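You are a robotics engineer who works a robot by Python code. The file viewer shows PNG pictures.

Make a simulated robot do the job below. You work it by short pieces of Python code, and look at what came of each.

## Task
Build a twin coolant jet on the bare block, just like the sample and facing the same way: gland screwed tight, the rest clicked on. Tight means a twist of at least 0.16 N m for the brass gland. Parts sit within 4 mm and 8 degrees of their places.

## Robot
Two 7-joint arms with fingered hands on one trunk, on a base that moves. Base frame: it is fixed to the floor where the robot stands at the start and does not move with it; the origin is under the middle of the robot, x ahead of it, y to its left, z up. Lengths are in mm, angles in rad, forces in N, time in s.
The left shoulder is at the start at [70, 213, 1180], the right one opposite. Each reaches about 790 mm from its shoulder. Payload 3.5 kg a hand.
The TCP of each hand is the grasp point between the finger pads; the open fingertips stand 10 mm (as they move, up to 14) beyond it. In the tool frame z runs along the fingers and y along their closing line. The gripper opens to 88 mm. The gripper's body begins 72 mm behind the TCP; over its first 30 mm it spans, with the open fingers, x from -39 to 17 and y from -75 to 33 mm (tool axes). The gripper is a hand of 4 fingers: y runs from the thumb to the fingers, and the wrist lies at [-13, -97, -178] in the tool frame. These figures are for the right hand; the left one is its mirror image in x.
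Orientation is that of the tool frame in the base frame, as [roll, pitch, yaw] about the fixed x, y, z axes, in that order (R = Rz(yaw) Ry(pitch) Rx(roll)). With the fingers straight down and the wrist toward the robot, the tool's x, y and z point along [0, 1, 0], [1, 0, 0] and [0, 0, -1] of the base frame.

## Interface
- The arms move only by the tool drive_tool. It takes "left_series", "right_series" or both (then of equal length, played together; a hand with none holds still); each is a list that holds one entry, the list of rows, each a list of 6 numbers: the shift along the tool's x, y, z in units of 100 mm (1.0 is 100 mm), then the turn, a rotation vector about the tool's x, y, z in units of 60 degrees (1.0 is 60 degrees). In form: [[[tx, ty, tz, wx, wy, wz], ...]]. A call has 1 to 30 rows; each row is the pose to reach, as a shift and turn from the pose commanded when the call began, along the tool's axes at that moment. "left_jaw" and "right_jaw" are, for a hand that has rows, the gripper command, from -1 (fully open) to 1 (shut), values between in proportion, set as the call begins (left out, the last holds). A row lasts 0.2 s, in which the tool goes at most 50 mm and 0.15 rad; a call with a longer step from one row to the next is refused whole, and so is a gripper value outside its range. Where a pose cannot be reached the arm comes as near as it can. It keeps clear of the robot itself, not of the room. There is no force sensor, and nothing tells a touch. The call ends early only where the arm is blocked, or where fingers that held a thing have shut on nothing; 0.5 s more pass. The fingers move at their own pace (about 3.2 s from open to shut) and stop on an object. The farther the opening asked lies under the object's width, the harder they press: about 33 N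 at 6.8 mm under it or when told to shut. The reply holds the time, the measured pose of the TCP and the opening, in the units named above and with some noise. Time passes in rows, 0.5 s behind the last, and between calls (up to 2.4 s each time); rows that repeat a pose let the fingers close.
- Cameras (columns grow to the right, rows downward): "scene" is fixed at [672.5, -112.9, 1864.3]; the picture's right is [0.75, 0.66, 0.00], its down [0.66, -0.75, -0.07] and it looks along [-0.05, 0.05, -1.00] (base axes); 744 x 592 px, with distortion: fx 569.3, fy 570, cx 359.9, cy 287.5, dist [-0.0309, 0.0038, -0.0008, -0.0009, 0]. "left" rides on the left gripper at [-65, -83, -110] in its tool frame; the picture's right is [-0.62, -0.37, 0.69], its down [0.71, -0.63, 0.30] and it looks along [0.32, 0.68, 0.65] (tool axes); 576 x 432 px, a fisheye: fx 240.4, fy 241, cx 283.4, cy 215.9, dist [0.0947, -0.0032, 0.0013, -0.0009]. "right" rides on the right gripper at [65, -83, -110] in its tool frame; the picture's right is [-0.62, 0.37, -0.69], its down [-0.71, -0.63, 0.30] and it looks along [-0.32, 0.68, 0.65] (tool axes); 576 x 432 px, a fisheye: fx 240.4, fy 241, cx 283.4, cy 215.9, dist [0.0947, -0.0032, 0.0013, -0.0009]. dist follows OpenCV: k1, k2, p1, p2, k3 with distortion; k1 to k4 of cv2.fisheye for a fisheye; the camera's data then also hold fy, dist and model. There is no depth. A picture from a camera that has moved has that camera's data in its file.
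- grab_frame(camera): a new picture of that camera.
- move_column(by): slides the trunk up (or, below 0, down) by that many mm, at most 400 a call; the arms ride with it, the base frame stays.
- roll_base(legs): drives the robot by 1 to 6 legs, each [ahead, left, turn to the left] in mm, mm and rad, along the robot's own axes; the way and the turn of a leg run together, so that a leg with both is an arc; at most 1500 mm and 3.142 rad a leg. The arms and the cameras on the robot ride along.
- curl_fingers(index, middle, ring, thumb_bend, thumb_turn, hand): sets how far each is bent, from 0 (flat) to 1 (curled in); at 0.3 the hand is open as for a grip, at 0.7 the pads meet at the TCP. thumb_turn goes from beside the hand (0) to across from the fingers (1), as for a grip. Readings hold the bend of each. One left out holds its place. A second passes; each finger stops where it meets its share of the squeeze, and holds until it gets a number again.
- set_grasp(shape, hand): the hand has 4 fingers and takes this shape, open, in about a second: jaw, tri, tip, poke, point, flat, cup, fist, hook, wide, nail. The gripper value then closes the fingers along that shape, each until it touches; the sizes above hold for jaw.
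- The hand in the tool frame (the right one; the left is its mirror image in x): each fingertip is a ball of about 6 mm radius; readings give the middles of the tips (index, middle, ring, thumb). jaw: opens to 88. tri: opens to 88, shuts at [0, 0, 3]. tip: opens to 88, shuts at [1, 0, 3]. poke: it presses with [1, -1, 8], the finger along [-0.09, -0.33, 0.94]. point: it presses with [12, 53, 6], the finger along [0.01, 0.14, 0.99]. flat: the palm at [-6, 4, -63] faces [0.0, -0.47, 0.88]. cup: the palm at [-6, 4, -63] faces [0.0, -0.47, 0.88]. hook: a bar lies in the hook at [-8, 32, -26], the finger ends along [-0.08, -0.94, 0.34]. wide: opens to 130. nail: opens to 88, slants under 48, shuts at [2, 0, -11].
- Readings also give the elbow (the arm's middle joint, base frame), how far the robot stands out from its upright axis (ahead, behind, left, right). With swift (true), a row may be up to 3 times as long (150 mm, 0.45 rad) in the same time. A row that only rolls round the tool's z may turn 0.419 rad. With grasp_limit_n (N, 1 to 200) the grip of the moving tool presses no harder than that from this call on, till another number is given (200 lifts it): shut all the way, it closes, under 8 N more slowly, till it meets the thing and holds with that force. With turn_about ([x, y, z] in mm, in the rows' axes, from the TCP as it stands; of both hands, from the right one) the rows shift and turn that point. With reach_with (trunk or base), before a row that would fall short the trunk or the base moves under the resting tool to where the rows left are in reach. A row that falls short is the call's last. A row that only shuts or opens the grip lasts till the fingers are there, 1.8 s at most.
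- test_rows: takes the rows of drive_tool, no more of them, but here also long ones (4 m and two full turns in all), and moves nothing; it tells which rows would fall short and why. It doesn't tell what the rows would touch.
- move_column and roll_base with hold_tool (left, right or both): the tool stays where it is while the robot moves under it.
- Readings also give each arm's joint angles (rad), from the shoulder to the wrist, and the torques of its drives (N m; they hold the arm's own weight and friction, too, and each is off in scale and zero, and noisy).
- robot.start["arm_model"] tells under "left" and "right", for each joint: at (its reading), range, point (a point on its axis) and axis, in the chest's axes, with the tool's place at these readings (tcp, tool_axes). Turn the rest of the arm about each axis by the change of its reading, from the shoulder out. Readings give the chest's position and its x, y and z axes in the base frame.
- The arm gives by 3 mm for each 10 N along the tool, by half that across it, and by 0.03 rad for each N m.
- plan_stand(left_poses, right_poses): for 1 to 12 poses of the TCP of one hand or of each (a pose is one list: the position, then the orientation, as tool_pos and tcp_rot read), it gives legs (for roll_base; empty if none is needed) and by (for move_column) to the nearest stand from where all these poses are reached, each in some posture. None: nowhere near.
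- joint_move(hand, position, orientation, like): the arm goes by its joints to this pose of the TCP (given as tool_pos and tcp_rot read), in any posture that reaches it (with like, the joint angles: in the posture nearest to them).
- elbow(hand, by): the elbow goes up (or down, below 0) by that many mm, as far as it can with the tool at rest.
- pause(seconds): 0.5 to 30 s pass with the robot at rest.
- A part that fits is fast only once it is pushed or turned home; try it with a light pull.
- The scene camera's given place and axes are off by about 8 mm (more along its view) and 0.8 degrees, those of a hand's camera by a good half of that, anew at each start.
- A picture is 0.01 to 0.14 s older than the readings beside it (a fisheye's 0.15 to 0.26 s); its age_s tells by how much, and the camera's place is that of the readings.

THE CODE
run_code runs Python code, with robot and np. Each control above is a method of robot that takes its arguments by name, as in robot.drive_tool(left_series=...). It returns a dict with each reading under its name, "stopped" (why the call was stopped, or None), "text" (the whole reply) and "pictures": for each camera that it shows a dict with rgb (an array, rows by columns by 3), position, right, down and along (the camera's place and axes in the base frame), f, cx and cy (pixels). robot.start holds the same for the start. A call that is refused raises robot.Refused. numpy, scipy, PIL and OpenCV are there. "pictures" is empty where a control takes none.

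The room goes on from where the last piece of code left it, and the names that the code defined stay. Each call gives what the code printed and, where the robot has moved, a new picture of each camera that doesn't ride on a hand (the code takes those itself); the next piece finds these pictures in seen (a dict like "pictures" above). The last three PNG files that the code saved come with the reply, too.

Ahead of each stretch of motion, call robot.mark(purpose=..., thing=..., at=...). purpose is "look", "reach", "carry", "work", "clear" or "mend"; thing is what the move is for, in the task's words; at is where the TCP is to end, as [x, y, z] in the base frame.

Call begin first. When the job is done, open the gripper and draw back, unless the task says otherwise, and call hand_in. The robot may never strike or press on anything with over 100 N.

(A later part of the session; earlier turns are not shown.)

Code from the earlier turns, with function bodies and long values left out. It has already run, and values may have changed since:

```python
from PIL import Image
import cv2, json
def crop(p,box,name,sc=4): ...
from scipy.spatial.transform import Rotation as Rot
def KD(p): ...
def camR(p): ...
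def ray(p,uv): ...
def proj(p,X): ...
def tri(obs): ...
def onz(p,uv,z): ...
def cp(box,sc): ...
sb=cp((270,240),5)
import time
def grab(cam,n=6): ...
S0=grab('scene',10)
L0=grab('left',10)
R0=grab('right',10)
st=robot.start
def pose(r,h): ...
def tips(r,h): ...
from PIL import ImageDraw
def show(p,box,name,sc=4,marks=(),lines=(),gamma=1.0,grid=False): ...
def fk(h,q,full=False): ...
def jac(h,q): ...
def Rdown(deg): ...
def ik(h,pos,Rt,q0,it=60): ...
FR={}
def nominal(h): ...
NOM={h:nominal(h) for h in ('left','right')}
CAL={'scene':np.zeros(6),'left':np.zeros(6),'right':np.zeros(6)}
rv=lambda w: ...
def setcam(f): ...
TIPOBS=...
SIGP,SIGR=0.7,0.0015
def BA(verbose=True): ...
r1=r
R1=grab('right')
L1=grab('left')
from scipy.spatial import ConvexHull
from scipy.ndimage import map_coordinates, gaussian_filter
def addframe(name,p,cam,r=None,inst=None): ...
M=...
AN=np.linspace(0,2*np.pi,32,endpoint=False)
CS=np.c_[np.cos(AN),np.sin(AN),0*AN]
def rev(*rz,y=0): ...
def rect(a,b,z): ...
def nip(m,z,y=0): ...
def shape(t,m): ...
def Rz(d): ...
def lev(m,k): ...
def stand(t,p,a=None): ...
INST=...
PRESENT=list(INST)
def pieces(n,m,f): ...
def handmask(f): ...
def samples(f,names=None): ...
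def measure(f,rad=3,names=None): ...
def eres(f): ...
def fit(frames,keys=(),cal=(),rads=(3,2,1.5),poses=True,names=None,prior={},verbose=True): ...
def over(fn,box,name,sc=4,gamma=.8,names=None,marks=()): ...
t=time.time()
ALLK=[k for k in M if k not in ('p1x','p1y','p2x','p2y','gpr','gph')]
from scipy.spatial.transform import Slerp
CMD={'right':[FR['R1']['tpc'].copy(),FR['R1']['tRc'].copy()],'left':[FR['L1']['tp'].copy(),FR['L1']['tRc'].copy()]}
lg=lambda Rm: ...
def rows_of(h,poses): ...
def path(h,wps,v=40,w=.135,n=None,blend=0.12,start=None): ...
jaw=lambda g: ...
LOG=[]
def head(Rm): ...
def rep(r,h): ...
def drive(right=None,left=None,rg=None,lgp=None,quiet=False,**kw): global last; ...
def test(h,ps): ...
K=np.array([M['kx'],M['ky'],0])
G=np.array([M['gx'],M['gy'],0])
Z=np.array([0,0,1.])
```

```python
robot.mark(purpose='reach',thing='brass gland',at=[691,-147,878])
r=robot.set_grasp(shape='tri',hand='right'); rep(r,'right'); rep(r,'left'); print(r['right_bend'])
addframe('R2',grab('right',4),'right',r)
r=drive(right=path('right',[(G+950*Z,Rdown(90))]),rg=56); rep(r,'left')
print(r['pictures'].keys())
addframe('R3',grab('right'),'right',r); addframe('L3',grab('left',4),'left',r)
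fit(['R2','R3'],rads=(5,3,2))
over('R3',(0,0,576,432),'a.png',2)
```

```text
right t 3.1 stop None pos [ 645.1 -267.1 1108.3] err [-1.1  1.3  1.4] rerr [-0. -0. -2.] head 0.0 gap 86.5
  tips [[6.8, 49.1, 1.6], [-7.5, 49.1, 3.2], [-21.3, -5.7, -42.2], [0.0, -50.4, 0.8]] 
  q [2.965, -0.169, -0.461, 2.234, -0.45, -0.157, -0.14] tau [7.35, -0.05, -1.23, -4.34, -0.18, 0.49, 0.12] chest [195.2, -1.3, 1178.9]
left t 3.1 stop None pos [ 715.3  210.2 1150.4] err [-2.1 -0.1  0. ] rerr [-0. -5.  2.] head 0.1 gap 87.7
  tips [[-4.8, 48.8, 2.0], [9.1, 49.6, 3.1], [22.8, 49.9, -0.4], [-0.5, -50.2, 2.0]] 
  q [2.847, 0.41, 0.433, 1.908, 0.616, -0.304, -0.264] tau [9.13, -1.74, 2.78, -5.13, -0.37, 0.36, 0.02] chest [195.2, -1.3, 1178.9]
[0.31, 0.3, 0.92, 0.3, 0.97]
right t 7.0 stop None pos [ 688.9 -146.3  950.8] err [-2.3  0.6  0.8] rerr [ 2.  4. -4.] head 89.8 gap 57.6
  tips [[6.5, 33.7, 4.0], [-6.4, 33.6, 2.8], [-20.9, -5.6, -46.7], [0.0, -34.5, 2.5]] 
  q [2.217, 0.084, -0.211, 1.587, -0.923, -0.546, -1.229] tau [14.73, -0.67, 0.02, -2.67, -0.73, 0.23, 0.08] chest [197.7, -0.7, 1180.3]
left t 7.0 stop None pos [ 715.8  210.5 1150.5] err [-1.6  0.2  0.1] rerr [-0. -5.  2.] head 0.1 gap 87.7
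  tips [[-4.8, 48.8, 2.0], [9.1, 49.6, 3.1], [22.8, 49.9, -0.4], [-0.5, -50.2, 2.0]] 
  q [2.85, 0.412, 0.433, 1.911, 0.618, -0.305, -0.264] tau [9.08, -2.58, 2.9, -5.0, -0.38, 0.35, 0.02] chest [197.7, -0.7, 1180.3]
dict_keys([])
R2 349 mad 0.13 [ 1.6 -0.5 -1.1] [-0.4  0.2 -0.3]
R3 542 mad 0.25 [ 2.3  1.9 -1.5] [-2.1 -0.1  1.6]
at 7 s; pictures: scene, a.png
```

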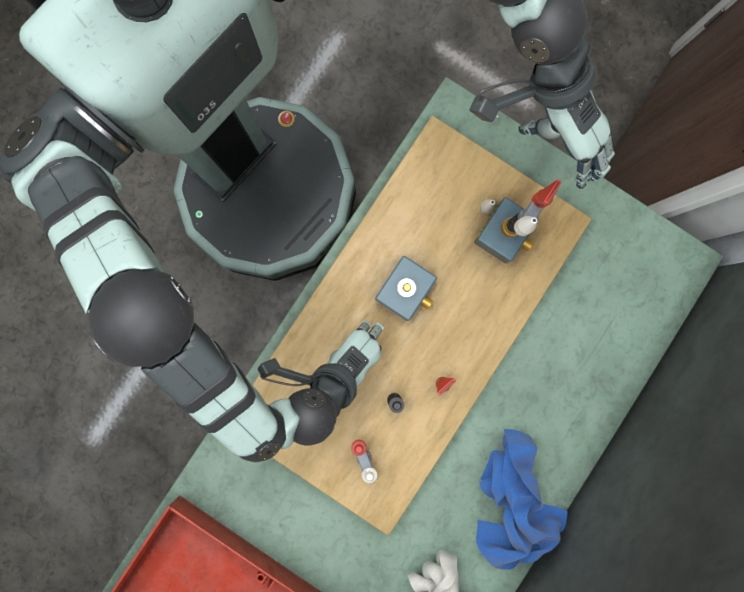

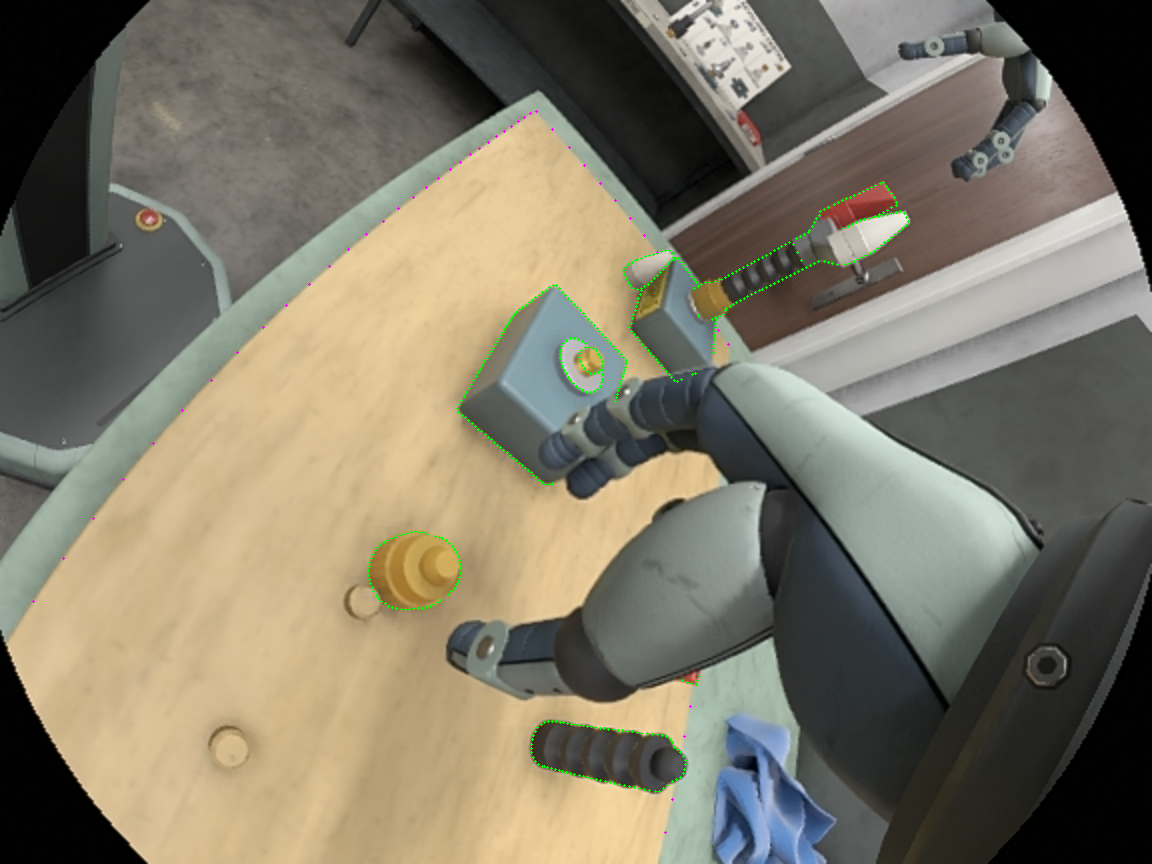

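```python
M.update(g0=4.,g1=0.,g2=0.,g3=0.,zp=0.,wh=4.)
def lev(m,k): return m['zb']+np.cumsum([m['kh']+m['g0'],m['gh2']+m['g1'],m['hh']+m['g2'],m['yh']+m['g3']])[k]
def onpeg(t,p,a=None): return (t,lambda m,f:(np.array([m[p+'x'],m[p+'y'],m['zb']+m['zp']]),Rz(m[a] if a else 0)))
INST.update(gland=onpeg('gland','g'),hose=onpeg('hose','h'),Y=onpeg('Y','y','ya'),red=onpeg('red','r','ra'),white=onpeg('white','w'))
ALLK+=['g0','g1','g2','g3','zp']; PRI=dict(g1=.5,g2=.5,g3=.5)
for n in ('L1','R1'): FR[n]['sp']=1.5; FR[n]['sr']=.003
ALLF=['S0','L0','R0','L3','R2','R3']
fit(ALLF,ALLK,('scene','left','right'),rads=(2.5,2,1.5,1.5),prior=PRI)
f=FR['R3']
over('R3',(165,130,345,355),'a.png',5,marks=proj(f,f['tpc']+f['tips']@f['tRc'].T))
show(f,(300,15,500,195),'b.png',6,marks=proj(f,tips(r,'left')))
```

```text
S0 529 mad 0.14 [0. 0. 0.] [0. 0. 0.]
L0 508 mad 0.24 [-0.2  0.2 -0.3] [-0.3 -0.4  0.3]
R0 329 mad 0.12 [-0.9 -0.5  0.7] [-0.1 -0.6 -0.9]
L3 496 mad 0.21 [-0.3  0.4  0.2] [ 0.4  0.5 -0.2]
R2 343 mad 0.12 [ 0.1 -0.2 -0.1] [ 0.  -0.2  0.1]
R3 557 mad 0.23 [0.6 0.5 0.1] [-0.6 -0.   0.5]
scene [ 3.652  0.809 -6.291 -0.006 -0.002  0.009] [1.1 1.4 1.1]
left [5.466 2.967 0.267 0.004 0.005 0.001] [0.6 0.7 0.6]
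right [-2.67  11.223  1.669 -0.002 -0.001 -0.001] [0.5 0.5 0.6]
zb 861.9, bx 735.3, by -49.6, ba 8.3, bw 338.2, bl 658.3, kx 690.0, ky -15.6, ka 8.3, kw 68.6, kl 88.6, kh 38.9, sx 753.5, sy 175.5, sa 8.2, wr 15.7, wh 6.5, sr 7.2, sh 15.5, gx 690.1, gy -147.0, gr1 15.6, gh1 16.6, gr2 12.6, gh2 27.2, nr 6.9, nh 10.1, hx 803.7, hy -171.2, hr 11.9, hh 68.4, yx 829.6, yy -278.6, ya 63.6, yd 24.1, yh 37.6, yc 10.2, pr 12.3, ph 13.1, yt 10.2, rx 848.8, ry -94.4, ra -6.6, rw 18.9, rt 2.4, rh 44.8, wx 702.9, wy 189.7, cr 4.4, ch 45.1, sya 8.2, sra 9.1, g0 8.1, g1 0.0, g2 0.0, g3 0.2, zp 0.0
at 7 s; pictures: a.png, b.png
```

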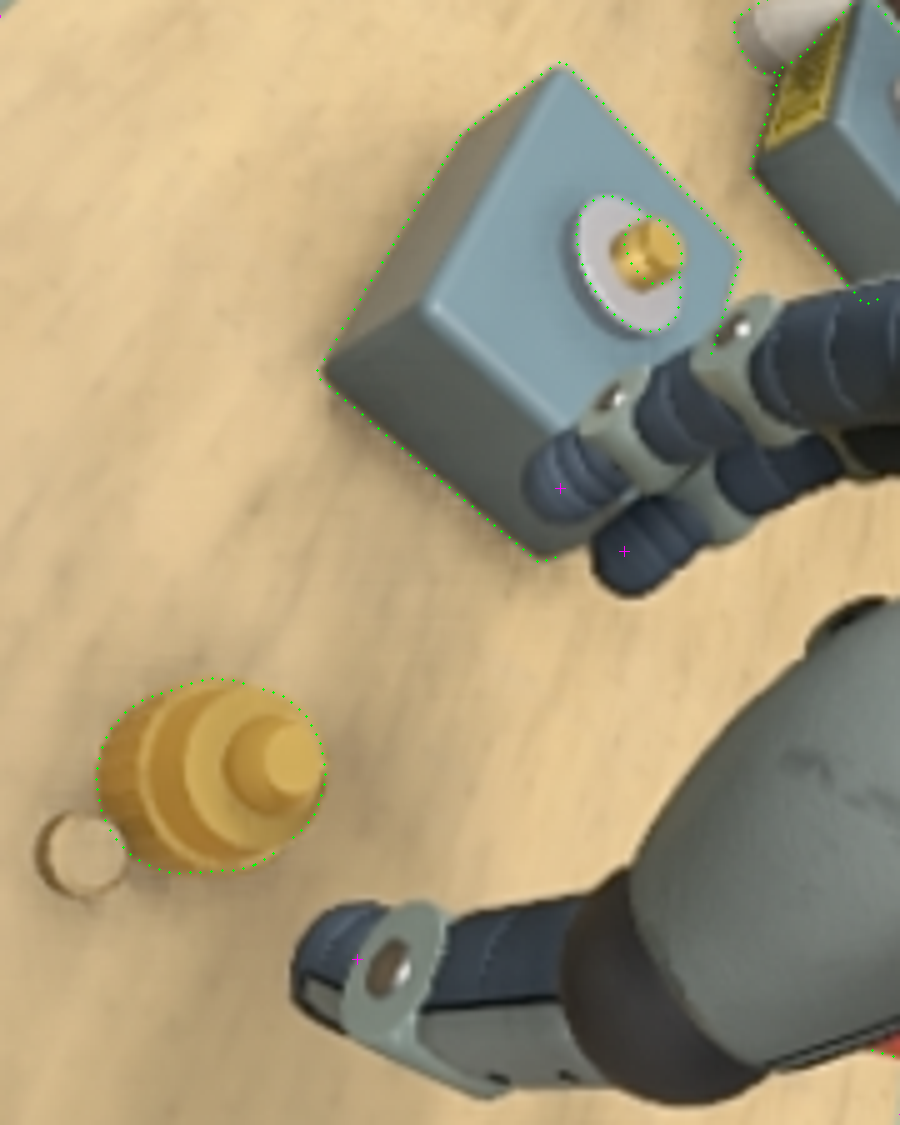

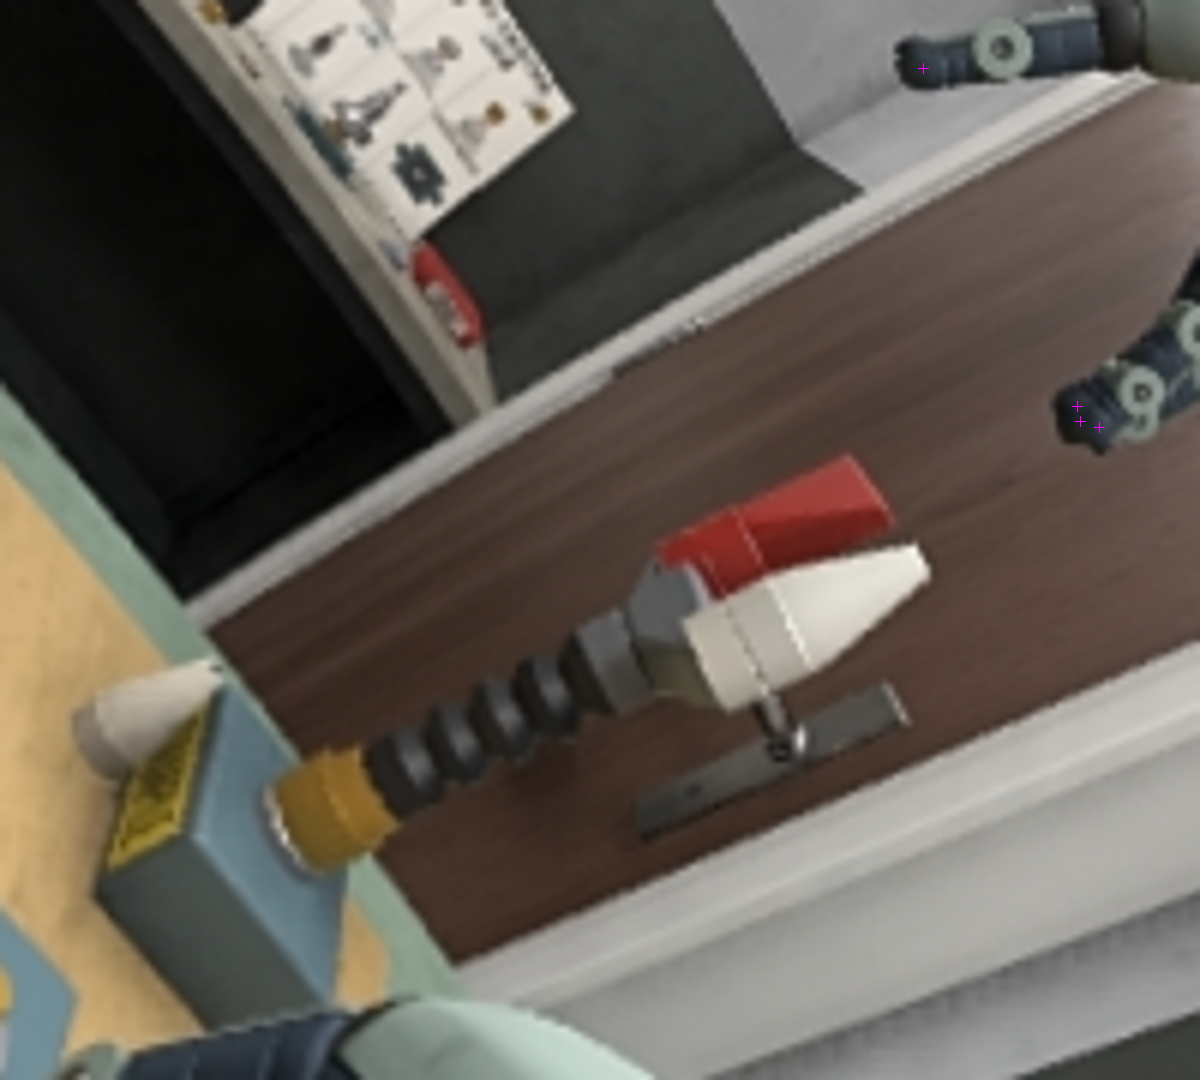

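```python
GAM=2.2
def measure(f,rad=3,names=None):
    out=[]; img=f['img']; s_=np.arange(-rad-1,rad+1.01,.125)
    for S in samples(f,names):
        tg=np.c_[-S['no'][:,1],S['no'][:,0]]; prof=0
        for o in (-.7,0,.7):
            q=S['uv'][:,None]+S['no'][:,None]*s_[None,:,None]+o*tg[:,None]
            prof=prof+np.stack([map_coordinates(f.setdefault(('lin',GAM),(img/255)**GAM)[...,c] if ('lin',GAM) not in f else f[('lin',GAM)][...,c],[q[...,1],q[...,0]],order=1,mode='nearest') for c in range(3)],-1)/3
        mu=prof.mean((1,2),keepdims=True)+1e-3
        gr=gaussian_filter(prof,(0,5,0),order=(0,1,0),mode='nearest')*8*255/GAM*mu**(1/GAM-1)
        lum=gr.mean(-1,keepdims=True); gr=np.linalg.norm(gr-.55*lum,axis=-1)[:,8:-8]
        b=gr.argmax(1); ok=(b>0)&(b<gr.shape[1]-1)&(gr.max(1)>5)
        if ok.sum()>1:
            S2={k:(v[ok] if isinstance(v,np.ndarray) else v) for k,v in S.items()}; S2['m']=S2['uv']+S2['no']*s_[8:-8][b[ok]][:,None]; out.append(S2)
    f['E']=out
c5=cp((165,130),5)
TIPOBS+=[('R3',0,c5(565,480),1),('R3',1,c5(633,555),1)]
fit(ALLF,ALLK,('scene','left','right'),rads=(2,1.5,1.5),prior=PRI)
f=FR['R3']; print(tri([(f,c5(88,853)),(FR['S0'],sb(365,559)),(FR['R2'],cp((5,85),5)(574,693))]))
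print(f['tpc'],lg(f['tRc']@Rdown(90).T))
for n in ('R0','R2','R3'):
    f=FR[n]; p,Rm=fk('right',f['q']); A=np.array(f['r']['chest axes']).T; print(n,f['tpc'],f['tpc']-A@p,f['r']['chest position'],lg(f['tRc']@(A@Rm).T))
```

```text
S0 511 mad 0.13 [0. 0. 0.] [0. 0. 0.]
L0 502 mad 0.14 [ 0.1  0.1 -0.1] [ 0.1  0.  -0.2]
R0 335 mad 0.13 [-0.9 -0.5  0.8] [ 0.1 -0.5 -1. ]
L3 475 mad 0.23 [-0.7  0.4 -0.1] [-0.   0.1  0.3]
R2 338 mad 0.12 [ 0.2 -0.3  0. ] [0.3 0.  0.1]
R3 550 mad 0.14 [ 0.5  0.6 -0. ] [-0.3 -0.5  0.6]
scene [ 3.362  1.368 -6.407 -0.007 -0.002  0.009] [1.1 1.3 1.1]
left [5.439 3.108 0.358 0.005 0.005 0.001] [0.6 0.7 0.6]
right [-2.592 11.155  2.011 -0.002 -0.001 -0.001] [0.5 0.5 0.6]
zb 861.0, bx 735.3, by -49.7, ba 8.3, bw 338.0, bl 658.0, kx 690.0, ky -15.6, ka 8.3, kw 68.9, kl 89.0, kh 39.7, sx 753.2, sy 175.5, sa 8.3, wr 15.6, wh 6.0, sr 7.5, sh 15.1, gx 690.1, gy -146.9, gr1 15.8, gh1 16.9, gr2 12.5, gh2 27.8, nr 7.0, nh 10.4, hx 803.9, hy -171.2, hr 12.3, hh 68.6, yx 829.4, yy -278.6, ya 63.6, yd 24.1, yh 37.5, yc 9.1, pr 12.4, ph 12.3, yt 10.4, rx 848.7, ry -94.3, ra -7.0, rw 18.8, rt 3.2, rh 45.2, wx 702.8, wy 189.7, cr 4.1, ch 44.7, sya 8.3, sra 8.6, g0 6.7, g1 0.2, g2 0.2, g3 -0.1, zp -0.1
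(array([ 682.116, -168.465,  868.217]), array([0.489, 0.327, 0.624]))
[ 689.368 -146.184  950.41 ] [ 0.001  0.003 -0.003]
R0 [ 450.322 -268.005 1107.798] [   4.556    0.263 1177.919] [3.6, 0.5, 1179.7] [ 0.     0.002 -0.001]
R2 [ 645.019 -267.773 1107.415] [ 199.385    0.099 1177.688] [195.2, -1.3, 1178.9] [-0.001  0.001 -0.002]
R3 [ 689.368 -146.184  950.41 ] [ 199.811    1.636 1176.519] [197.7, -0.7, 1180.3] [0.    0.003 0.   ]
at 7 s; pictures: none, as the robot has not moved
```

```python
CMD['right']=[FR['R3']['tpc'].copy(),FR['R3']['tRc'].copy()]
K=np.array([M['kx'],M['ky'],0]); G=np.array([M['gx'],M['gy'],0])
r=drive(right=path('right',[(G+905*Z,Rdown(125)),(G+876*Z,Rdown(125))],v=18),rg=46)
addframe('R4',grab('right',4),'right',r); fit(['R4'],rads=(4,3,2))
f=FR['R4']; print(f['tpc'],lg(f['tRc']@Rdown(125).T))
over('R4',(100,80,450,400),'a.png',3,marks=proj(f,f['tpc']+f['tips']@f['tRc'].T))
```

```text
right t 9.1 stop None pos [ 690.5 -148.6  877.3] err [ 0.4 -1.7  1.3] rerr [-4. -6.  2.] head 125.1 gap 45.8
  tips [[6.6, 29.3, 3.1], [-7.0, 29.1, 2.4], [-20.9, -5.6, -46.7], [-0.1, -30.5, 2.1]] 
  q [1.848, 0.084, -0.136, 1.105, -1.079, -0.923, -1.491] tau [16.53, -0.3, 0.11, -2.88, -0.66, 0.14, 0.11] chest [197.9, -0.7, 1180.3]
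R4 147 mad 0.19 [ 0.2  1.5 -0.8] [0.3 1.7 1. ]

[ 690.764 -147.029  875.613] [-0.003 -0.004  0.002]
at 9 s; pictures: scene, a.png
```

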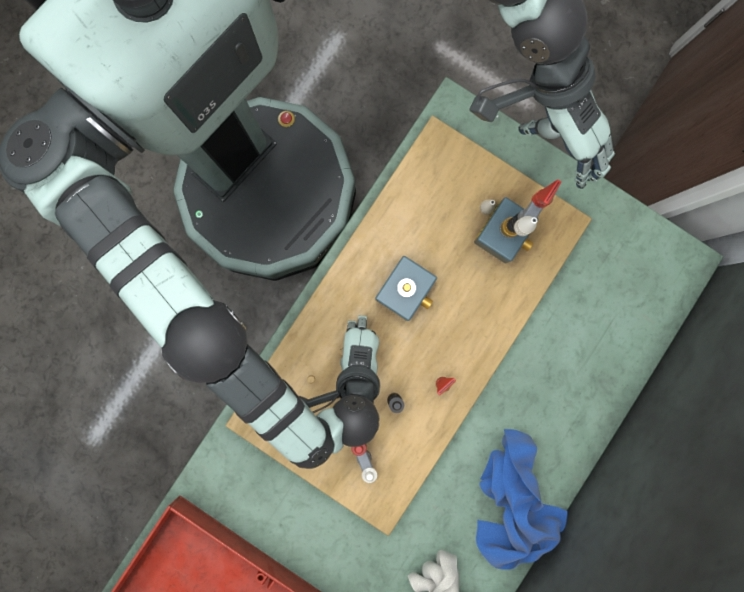

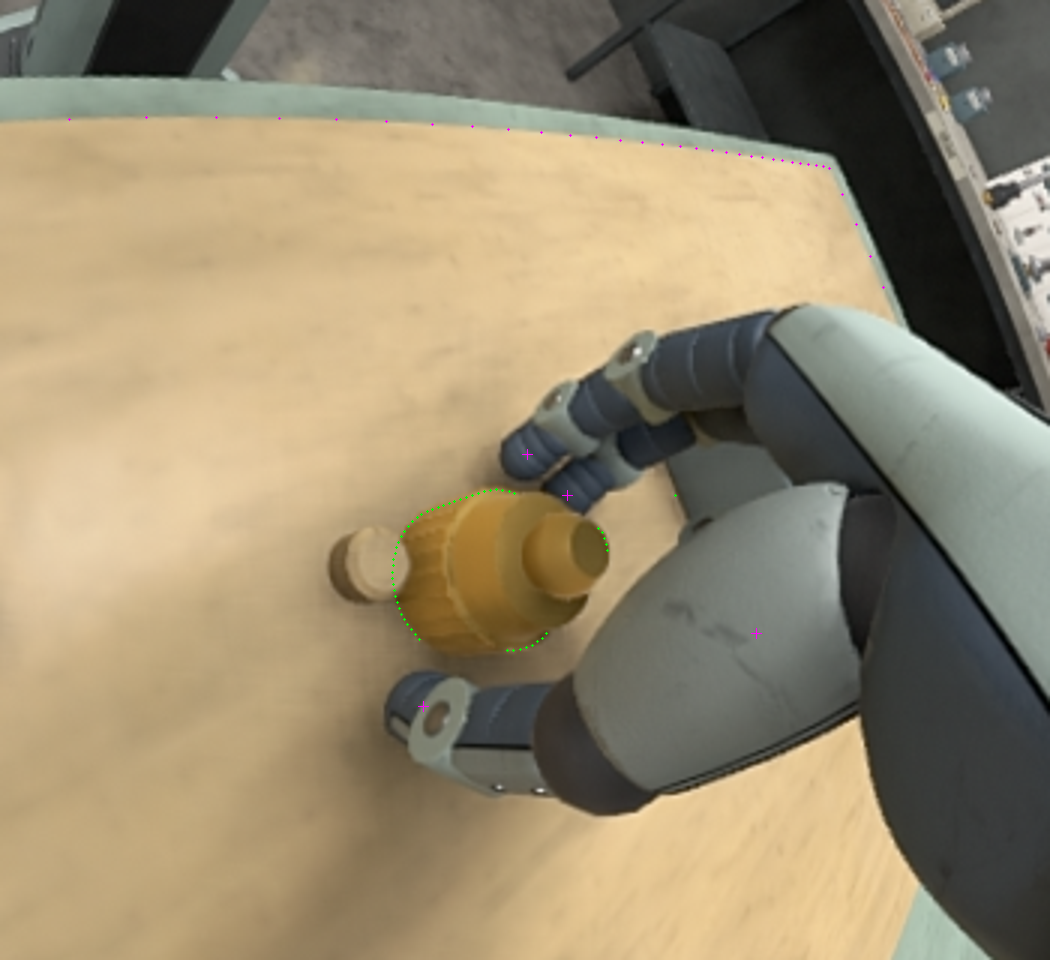

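```python
r=drive(right=[(G+875*Z,Rdown(125))]*5,rg=0,grasp_limit_n=20)
addframe('R5',grab('right',4),'right',r); fit(['R5'],rads=(4,3,2))
f=FR['R5']; print(f['tpc'],lg(f['tRc']@Rdown(125).T))
over('R5',(190,170,360,350),'a.png',5,marks=proj(f,f['tpc']+f['tips']@f['tRc'].T))
```

```text
right t 11.9 stop None pos [ 691.1 -146.9  876.4] err [ 1.  -0.   1.4] rerr [-4. -6. -0.] head 125.0 gap 22.0
  tips [[6.7, 18.6, 3.5], [-7.7, 18.1, 2.6], [-20.8, -3.9, -54.9], [-0.1, -19.1, 1.7]] 
  q [1.847, 0.084, -0.14, 1.107, -1.079, -0.92, -1.492] tau [16.55, -0.27, 0.21, -2.81, -0.79, 0.05, 0.09] chest [198.0, -0.6, 1180.3]
R5 117 mad 0.14 [-0.3  1.1 -0.8] [-0.1  0.3  1.1]

[ 690.724 -147.211  874.756] [-0.003 -0.004  0.001]
at 12 s; pictures: scene, a.png
```

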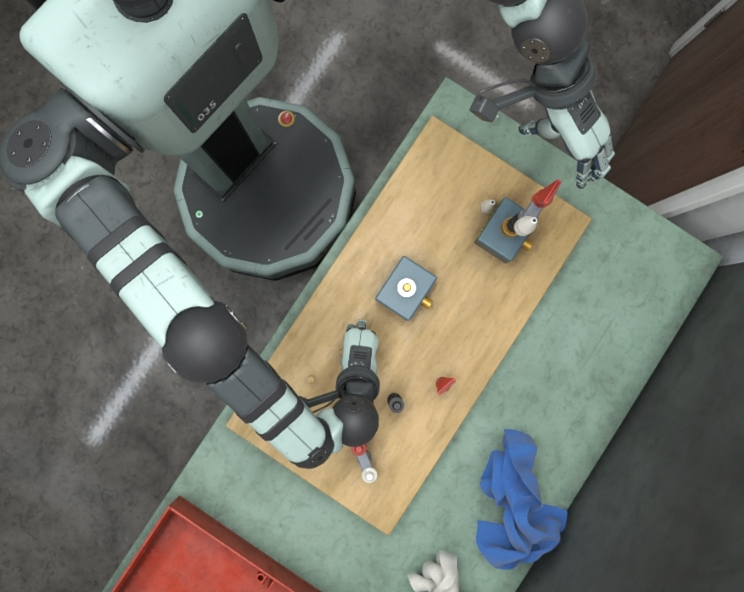

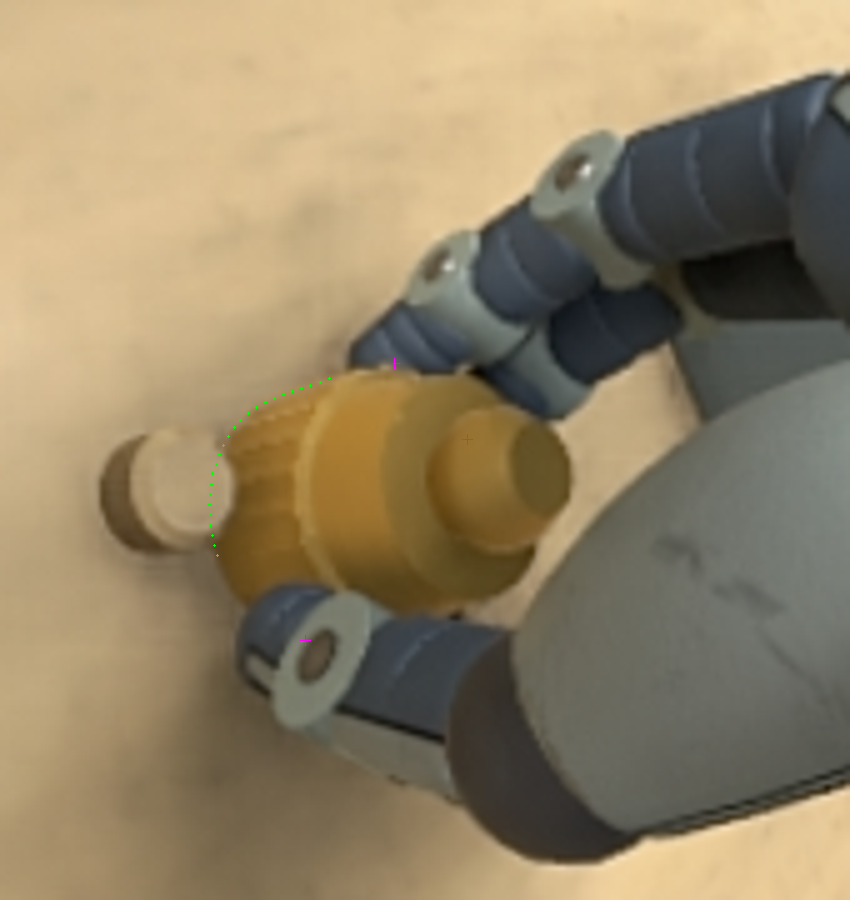

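```python
robot.mark(purpose='carry',thing='brass gland',at=[690,-16,925])
ps=[(G+z*Z,Rdown(125)) for z in (880,888)]
ps+=path('right',[(G+940*Z,Rdown(128)),(K+942*Z,Rdown(140))],v=28,start=ps[-1])
r=drive(right=ps)
addframe('R6',grab('right',4),'right',r,inst=[n for n in PRESENT if n!='gland']+['held'])
M.update(tx=0.,ty=0.,tz=13.8,tax=0.,tay=0.,taz=0.)
FLIP=np.array([[0,1,0],[1,0,0],[0,0,-1.]])   # part frame in tool frame (part x = tool y)
def heldpose(m,f): return f['tpc']+f['tRc']@[m['tx'],m['ty'],m['tz']], f['tRc']@rv(np.radians([m['tax'],m['tay'],m['taz']]))@FLIP
INST['held']=('gland',heldpose)
fit(['R6'],rads=(4,3,2),names=[n for n in PRESENT])
f=FR['R6']; print(f['tpc'],lg(f['tRc']@Rdown(140).T))
over('R6',(130,130,400,380),'a.png',4,marks=proj(f,f['tpc']+f['tips']@f['tRc'].T))
```

```text
right t 14.5 stop None pos [690.9 -15.9 941.6] err [ 0.9 -0.3 -0.4] rerr [-6. -4.  3.] head 140.2 gap 21.0
  tips [[6.4, 18.0, 3.5], [-6.7, 17.0, 3.5], [-20.9, -3.2, -54.3], [-1.0, -18.5, 1.7]] 
  q [1.843, -0.08, 0.22, 0.881, -1.035, -1.236, -1.321] tau [17.47, 1.84, 1.75, -3.51, -0.71, 0.23, 0.09] chest [198.1, -0.3, 1180.3]
R6 248 mad 0.14 [ 0.1  1.8 -0.7] [-1.   1.6 -0.9]

[690.945 -14.344 939.931] [-0.005 -0.001  0.002]
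at 15 s; pictures: scene, a.png
```

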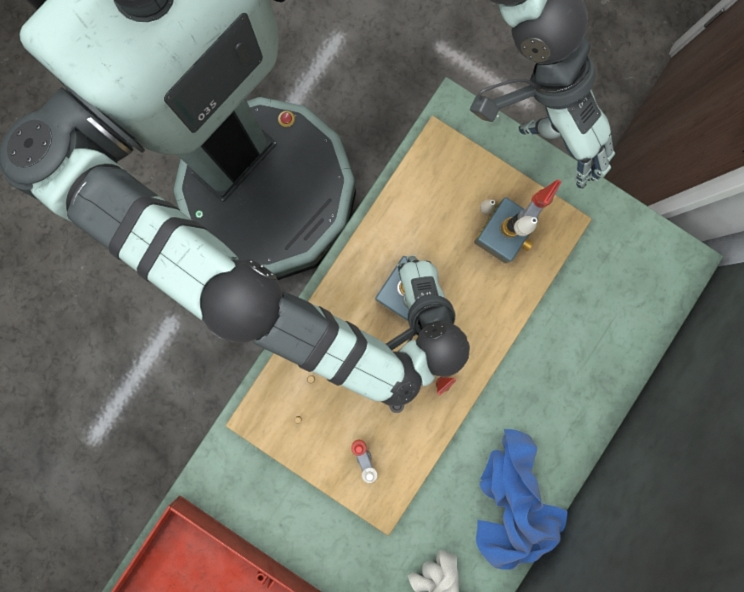

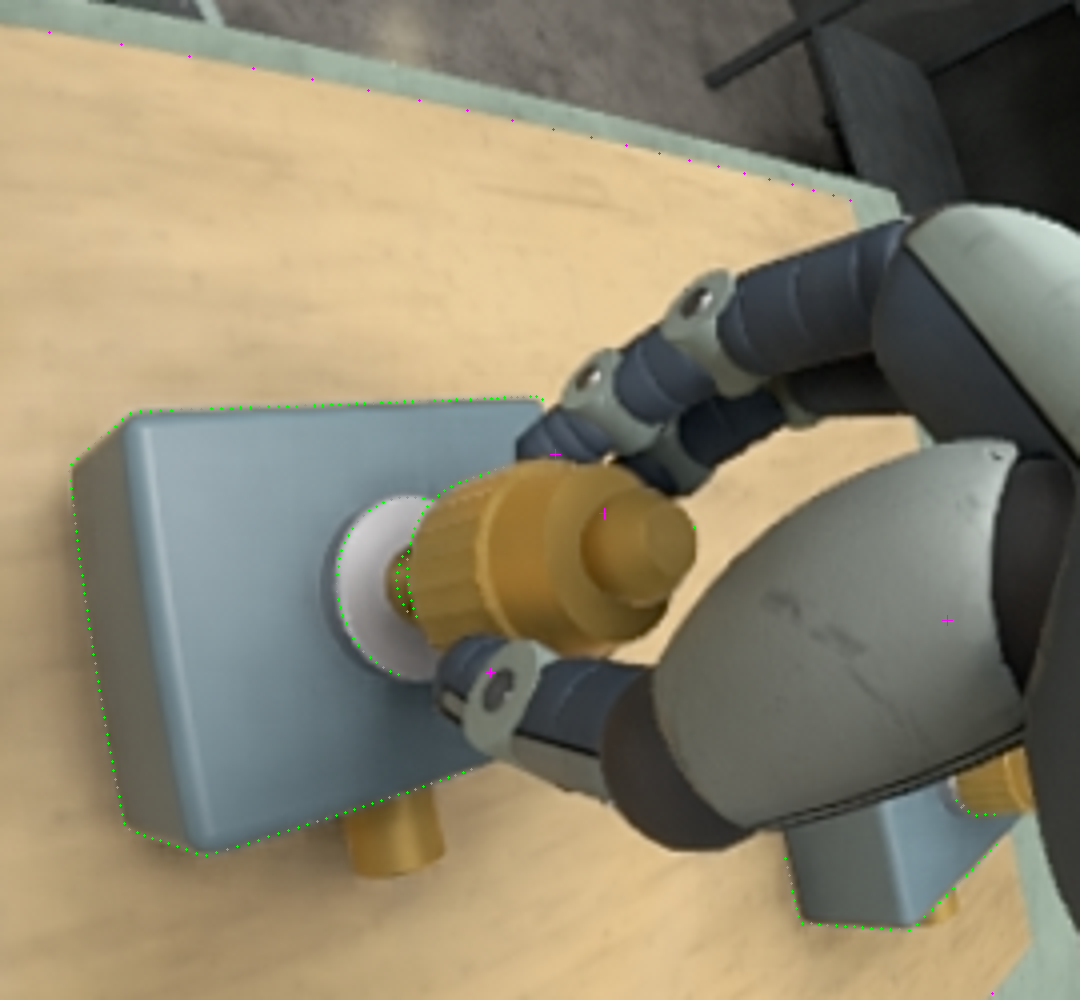

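```python
import inspect
def handmask(f,fingers=True):
    H,W=f['rgb'].shape[:2]; mk=np.zeros((H,W),np.uint8)
    if f['cam']!='scene':
        yy,xx=np.mgrid[:H,:W]; mk[np.hypot(xx-283.4,yy-215.9)>294]=1
        T=proj(f,f['tpc']+f['tips']@f['tRc'].T); o=(-f['tips'][3][1]-18)/32.; I=lambda p:tuple(int(round(v)) for v in p)
        if f['cam']=='right':
            poly=[(352,180),(385,177),(576,250),(576,432),(380,432),(380,320),(310,348),(285,342),(277,320),(290,291),(308,266),(340,244),(346,225)]; b=[(355,198),(355,212)]; tb=(285,314+12*o); ko=np.array([36,-24.])*(1-.45*o); to=np.array([0,5])
        else:
            poly=[(222,170),(190,165),(0,210),(0,432),(190,432),(185,295),(272,325),(296,300),(290,275),(272,245),(240,220)]; b=[(220,187),(220,203)]; tb=(283,291+12*o); ko=np.array([-36,-24.])*(1-.45*o); to=np.array([0,5])
        cv2.fillPoly(mk,[np.array(poly,np.int32)],1)
        cv2.line(mk,I(tb),I(T[3]+to),1,35)
        if fingers:
            for i in range(2):
                cv2.line(mk,b[i],I(T[i]+ko),1,32); cv2.line(mk,I(T[i]+ko),I(T[i]),1,26)
    for poly in f.get('masks',[]): cv2.fillPoly(mk,[np.array(poly,np.int32)],1)
    mk[:4]=1;mk[-4:]=1;mk[:,:4]=1;mk[:,-4:]=1
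    return mk
def samples(f,names=None):
    C=f['position']; allp=[(n,k,P) for n in f['inst'] for k,P in enumerate(pieces(n,M,f))]
    eq=[np.unique(ConvexHull(P).equations.round(5),axis=0) for n,k,P in allp]; mk0=handmask(f); mk1=handmask(f,False); H,W=mk0.shape; out=[]
    for a,(n,k,P) in enumerate(allp):
        if names and n not in names: continue
        mk=mk1 if n in f.get('near',())+('held',) else mk0
        D=P-C; w=np.array([0,0,-1.]) if D[:,2].max()<-30 else D.mean(0)/np.linalg.norm(D.mean(0))
        if (D@w).min()<=0: continue
        close=np.linalg.norm(D.mean(0))<235 and f['cam']=='right'
        u=np.cross(w,[.6,.8,0]);u/=np.linalg.norm(u);v=np.cross(w,u); g=np.c_[D@u,D@v]/(D@w)[:,None]
        hv=ConvexHull(g).vertices; i=hv;j=np.roll(hv,-1); Dn=D/np.linalg.norm(D,axis=1)[:,None]
        ln=np.linalg.norm(Dn[i]-Dn[j],axis=1)*f['f']; cum=np.r_[0,np.cumsum(ln)]
        s_=np.arange(.3,cum[-1],10 if n=='board' else 2.); e=np.searchsorted(cum,s_)-1; t=(s_-cum[e])/ln[e]; i=i[e];j=j[e]
        X=P[i]*(1-t)[:,None]+P[j]*t[:,None]; ok=((X-C)@f['along'])/np.linalg.norm(X-C,axis=1)>.3
        if n=='board':
            tg=P[j]-P[i]; no=np.cross(tg,[0,0,1]); no*=np.sign((no*(X-P.mean(0))).sum(1))[:,None]; ok&=(no*(C-X)).sum(1)<0
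        for b,E in enumerate(eq):
            if b==a or allp[b][0]=='board': continue
            same=allp[b][0]==n
            num=-(E[:,:3]@C+E[:,3]-(-.05 if same and close else .4)); den=(X-C)@E[:,:3].T
            with np.errstate(all='ignore'): tt=num/den
            t0=np.where(den<0,tt,-1e9).max(1); t1=np.where(den>0,tt,1e9).min(1)
            ok&=~((t0<t1)&(t1>0)&(t0<(1.3 if same and not close and INST[n][0]!='block' else 1.0)))
        uv=np.atleast_2d(proj(f,X)); tg=P[j]-P[i]; tg=np.atleast_2d(proj(f,X+tg/np.linalg.norm(tg,axis=1)[:,None]*.1))-uv; tg/=np.linalg.norm(tg,axis=1)[:,None]
        ok&=(uv[:,0]>0)&(uv[:,0]<W-1)&(uv[:,1]>0)&(uv[:,1]<H-1)
        ok[ok]&=mk[uv[ok,1].round().astype(int),uv[ok,0].round().astype(int)]==0
        if ok.any(): out.append(dict(n=n,k=k,i=i[ok],j=j[ok],t=t[ok],uv=uv[ok],no=np.c_[tg[ok,1],-tg[ok,0]]))
    return out
_shape0=shape
def shape(t,m):
    o=_shape0(t,m)
    if t=='block':
        h=m['kh']; o[2]=rev((m['sr'],h+m['wh']),(m['sr'],h+m['sh']-2.5),(m['sr']-1.7,h+m['sh']))
    return o
M.update(p3x=682.1,p3y=-168.5,gpr=7.); INST['peg3']=stand('peg','p3'); PRESENT.append('peg3')
for f in FR.values():
    if 'peg3' not in f['inst']: f['inst'].append('peg3')
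FR['R4']['near']=FR['R5']['near']=('gland',)
ALLK+=['p3x','p3y','gpr','gph']
ALLF=['S0','L0','R0','L3','R2','R3','R4','R6']
fit(ALLF,ALLK,('scene','left','right'),rads=(2.5,2,1.5),prior=PRI,names=PRESENT)
HK=['tx','ty','tz','tax','tay']
fit(['R6'],HK,poses=False,names=['held'],rads=(3,2,1.5),prior=dict(tz=.5))
def heldrep(fn):
    f=FR[fn]; p,Rm=INST['held'][1](M,f); print('tcp',f['tpc'],'cmd',CMD[f['cam']][0],'held base',p,'axis deg',np.degrees(Rm[:2,2]),'yaw %.1f'%np.degrees(np.arctan2(Rm[1,0],Rm[0,0]))); return p,Rm
heldrep('R6')
Image.fromarray(np.hstack([over(n,(195,225,315,330),None,5) for n in ('R4','R6')])).save('a.png')
```

```text
S0 517 mad 0.13 [0. 0. 0.] [0. 0. 0.]
L0 497 mad 0.15 [ 0.1 -0.1 -0.1] [ 0.1  0.  -0.2]
R0 345 mad 0.13 [-1.  -0.5  1. ] [ 0.1 -0.5 -0.8]
L3 475 mad 0.21 [-0.6  0.3 -0.1] [-0.1  0.1  0.2]
R2 352 mad 0.12 [ 0.1 -0.2  0.3] [0.2 0.4 0.3]
R3 627 mad 0.22 [ 0.2 -0.1  0.4] [-0.7 -1.3  0.5]
R4 262 mad 0.19 [ 0.3  0.6 -0.4] [0.5 0.5 0.8]
R6 264 mad 0.13 [ 0.2  0.8 -0.3] [-0.6  0.7 -1.2]
scene [ 3.204  0.937 -6.543 -0.007 -0.002  0.009] [1.1 1.3 1. ]
left [5.267 3.095 0.317 0.005 0.005 0.   ] [0.6 0.6 0.6]
right [-3.254 11.551  2.574 -0.003 -0.001 -0.001] [0.4 0.4 0.5]
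zb 860.9, bx 735.5, by -49.9, ba 8.3, bw 338.0, bl 657.9, kx 690.2, ky -15.9, ka 8.3, kw 68.8, kl 88.8, kh 39.9, sx 753.2, sy 175.2, sa 8.3, wr 15.7, wh 6.0, sr 7.2, sh 16.2, gx 690.2, gy -147.2, gr1 15.9, gh1 15.6, gr2 12.8, gh2 27.9, nr 6.6, nh 11.0, hx 804.1, hy -171.3, hr 12.3, hh 68.4, yx 829.6, yy -278.7, ya 63.6, yd 24.1, yh 37.5, yc 9.3, pr 12.4, ph 12.2, yt 10.4, rx 848.8, ry -94.6, ra -7.0, rw 18.8, rt 3.2, rh 45.1, wx 702.8, wy 189.5, cr 4.1, ch 44.6, sya 8.2, sra 8.7, g0 6.7, g1 0.3, g2 0.3, g3 -0.3, zp 0.1, p3x 681.7, p3y -169.6, gpr 6.0, gph 9.2
R6 107 mad 0.23 [ 0.2  0.8 -0.3] [-0.6  0.7 -1.2]
tx -1.1±0.2, ty 0.5±0.2, tz 14.4±0.3, tax -0.4±0.4, tay -0.6±0.4
tcp [691.101 -15.353 940.303] cmd [690.005 -15.56  942.   ] held base [691.432 -14.25  925.886] axis deg [-0.17  -0.463] yaw 140.1
at 15 s; pictures: a.png
```

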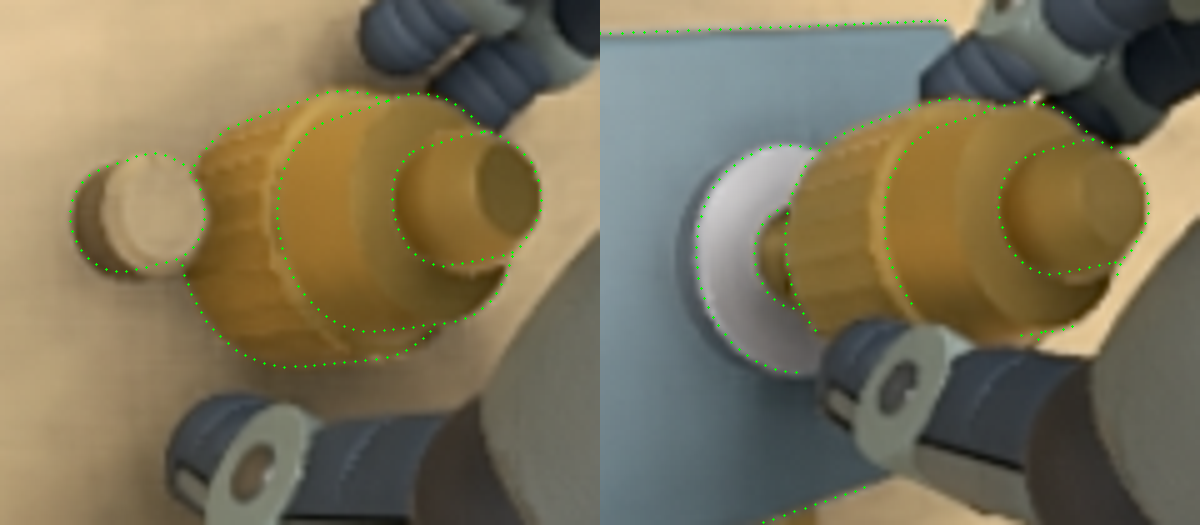

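```python
K=np.array([M['kx'],M['ky'],0]); c=np.array([688.8,-17.1,0])
r=drive(right=[(c+z*Z,Rdown(140)) for z in (938,934,931,928.5,926.5,925.6)])
WORLD=[n for n in PRESENT if n!='gland']
cnt=[6]
def look(r,h='right',held=True,n=3,pz=.7,rads=(4,3,2),extra=[]):
    cnt[0]+=1; fn=h[0].upper()+str(cnt[0]); f=addframe(fn,grab(h,n),h,r,inst=WORLD+extra+(['held'] if held else []))
    fit([fn],rads=rads,names=WORLD)
    if held: fit([fn],HK,poses=False,names=['held'],rads=(4,3,2,1.5),prior=dict(tz=pz)); heldrep(fn)
    else: print('tcp',f['tpc'],'cmd',CMD[h][0],'rerr',(lg(f['tRc']@CMD[h][1].T)*1000).round(1))
    return fn
fn=look(r,pz=2)
over(fn,(150,190,350,360),'a.png',5)
```

```text
right t 15.9 stop None pos [690.7 -15.3 926.3] err [1.9 1.8 0.7] rerr [-5. -4.  1.] head 140.1 gap 20.7
  tips [[7.4, 17.0, 3.6], [-6.7, 17.0, 3.5], [-20.9, -3.2, -54.3], [1.1, -20.5, 2.3]] 
  q [1.826, -0.094, 0.18, 0.888, -1.04, -1.194, -1.34] tau [17.16, 0.95, 1.55, -3.1, -0.89, -0.16, 0.22] chest [199.8, 1.0, 1179.1]
R7 231 mad 0.24 [-0.7 -0.   0.9] [ 0.4  0.7 -0.7]

R7 115 mad 0.18 [-0.7 -0.   0.9] [ 0.4  0.7 -0.7]
tx -0.7±0.2, ty 0.5±0.2, tz 15.4±0.3, tax 0.1±0.4, tay -0.2±0.4
tcp [689.662 -16.243 926.253] cmd [688.8 -17.1 925.6] held base [689.706 -15.418 910.82 ] axis deg [-0.338  0.053] yaw 140.0
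at 16 s; pictures: scene, a.png
```

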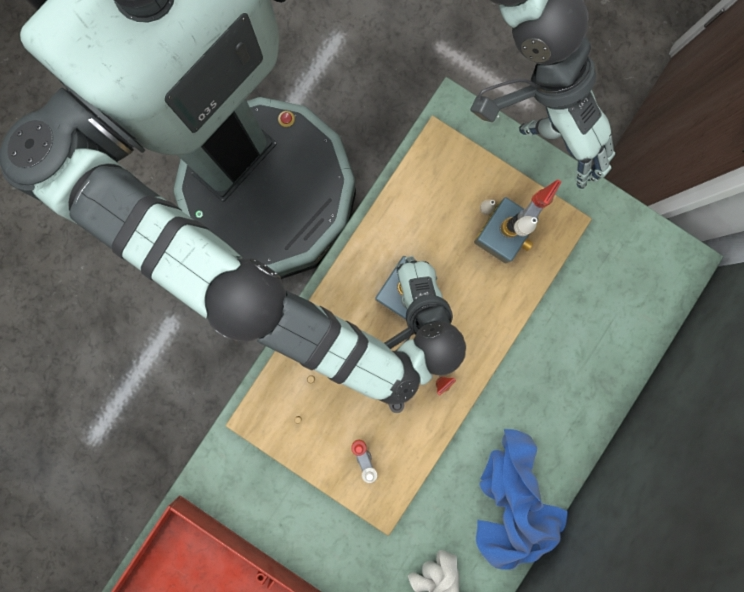

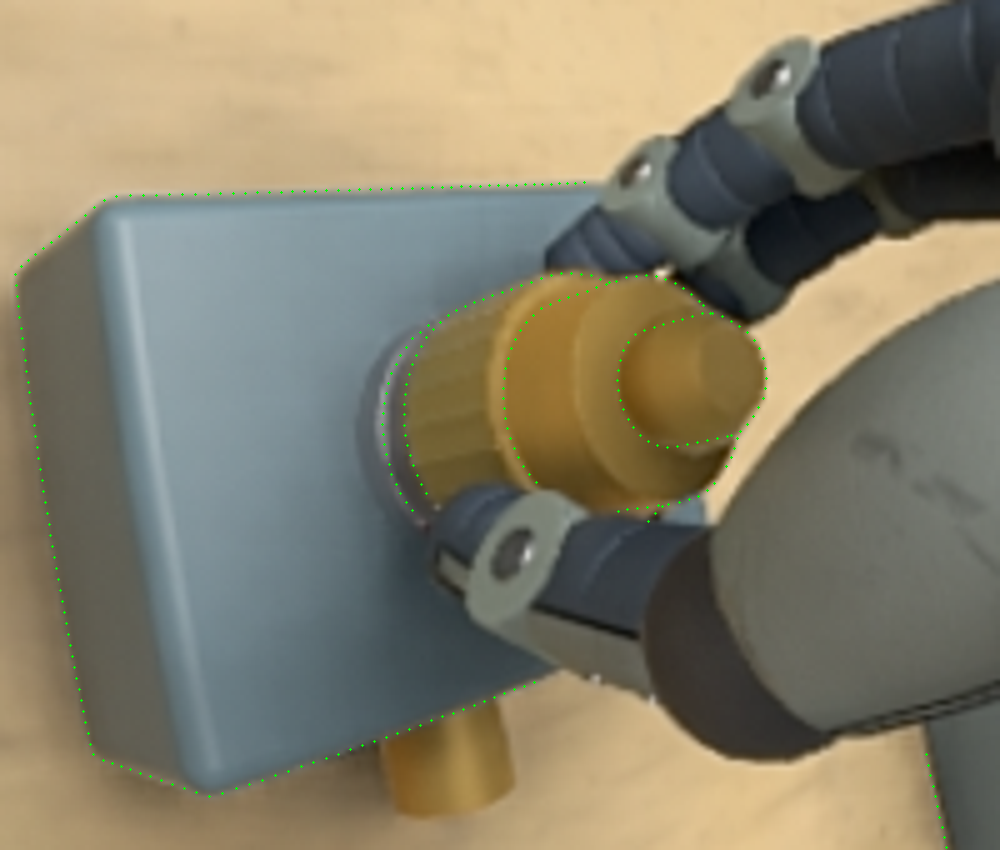

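```python
robot.mark(purpose='work',thing='brass gland',at=[690,-16,923])
def off(a): return np.array([np.interp(a,[-40,0,90,140],v) for v in ([.6,.6,.2,1.1],[0,0,0,.3],[-.3,-.3,-.6,-1.7])])
def ease(n):
    wt=np.ones(n); wt[[0,-1]]=.5; return np.cumsum(wt)/wt.sum()
def stroke(a0,a1,z0,z1,n,txy=(-1,.4)):
    return [(K+(z0+(z1-z0)*s_)*Z-Rdown(a0+(a1-a0)*s_)@[txy[0],txy[1],0]-off(a0+(a1-a0)*s_),Rdown(a0+(a1-a0)*s_)) for s_ in ease(n)]
r=drive(right=stroke(140,-40,923.9,922.9,23))
fn=look(r,pz=2)
Image.fromarray(np.hstack([show(FR[n],(205,230,315,320),None,5,gamma=.8) for n in ('R7',fn)])).save('a.png')
over(fn,(0,0,576,432),'b.png',1.7)
```

```text
right t 20.9 stop None pos [689.1 -17.6 924.8] err [-0.8 -2.7  1.6] rerr [-4. -1.  1.] head -39.9 gap 21.1
  tips [[8.3, 16.8, 2.9], [-6.7, 17.0, 3.5], [-20.9, -3.2, -54.3], [0.9, -18.7, 1.8]] 
  q [2.089, -0.304, 0.84, 1.585, 1.223, -0.101, 0.885] tau [10.44, 3.62, 3.46, -1.91, -0.18, 0.06, 0.16] chest [196.2, 1.8, 1180.5]
R8 329 mad 0.32 [0.5 3.2 0.2] [-3.2 -4.8 17.7]

R8 99 mad 0.39 [0.5 3.2 0.2] [-3.2 -4.8 17.7]
tx 1.3±0.2, ty -2.0±0.3, tz 13.6±0.4, tax 5.2±0.6, tay 2.9±0.6
tcp [689.874 -15.126 924.647] cmd [689.903 -14.868 923.2  ] held base [689.253 -12.934 911.065] axis deg [ 1.876 -5.1  ] yaw -38.7
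at 21 s; pictures: scene, a.png, b.png
```

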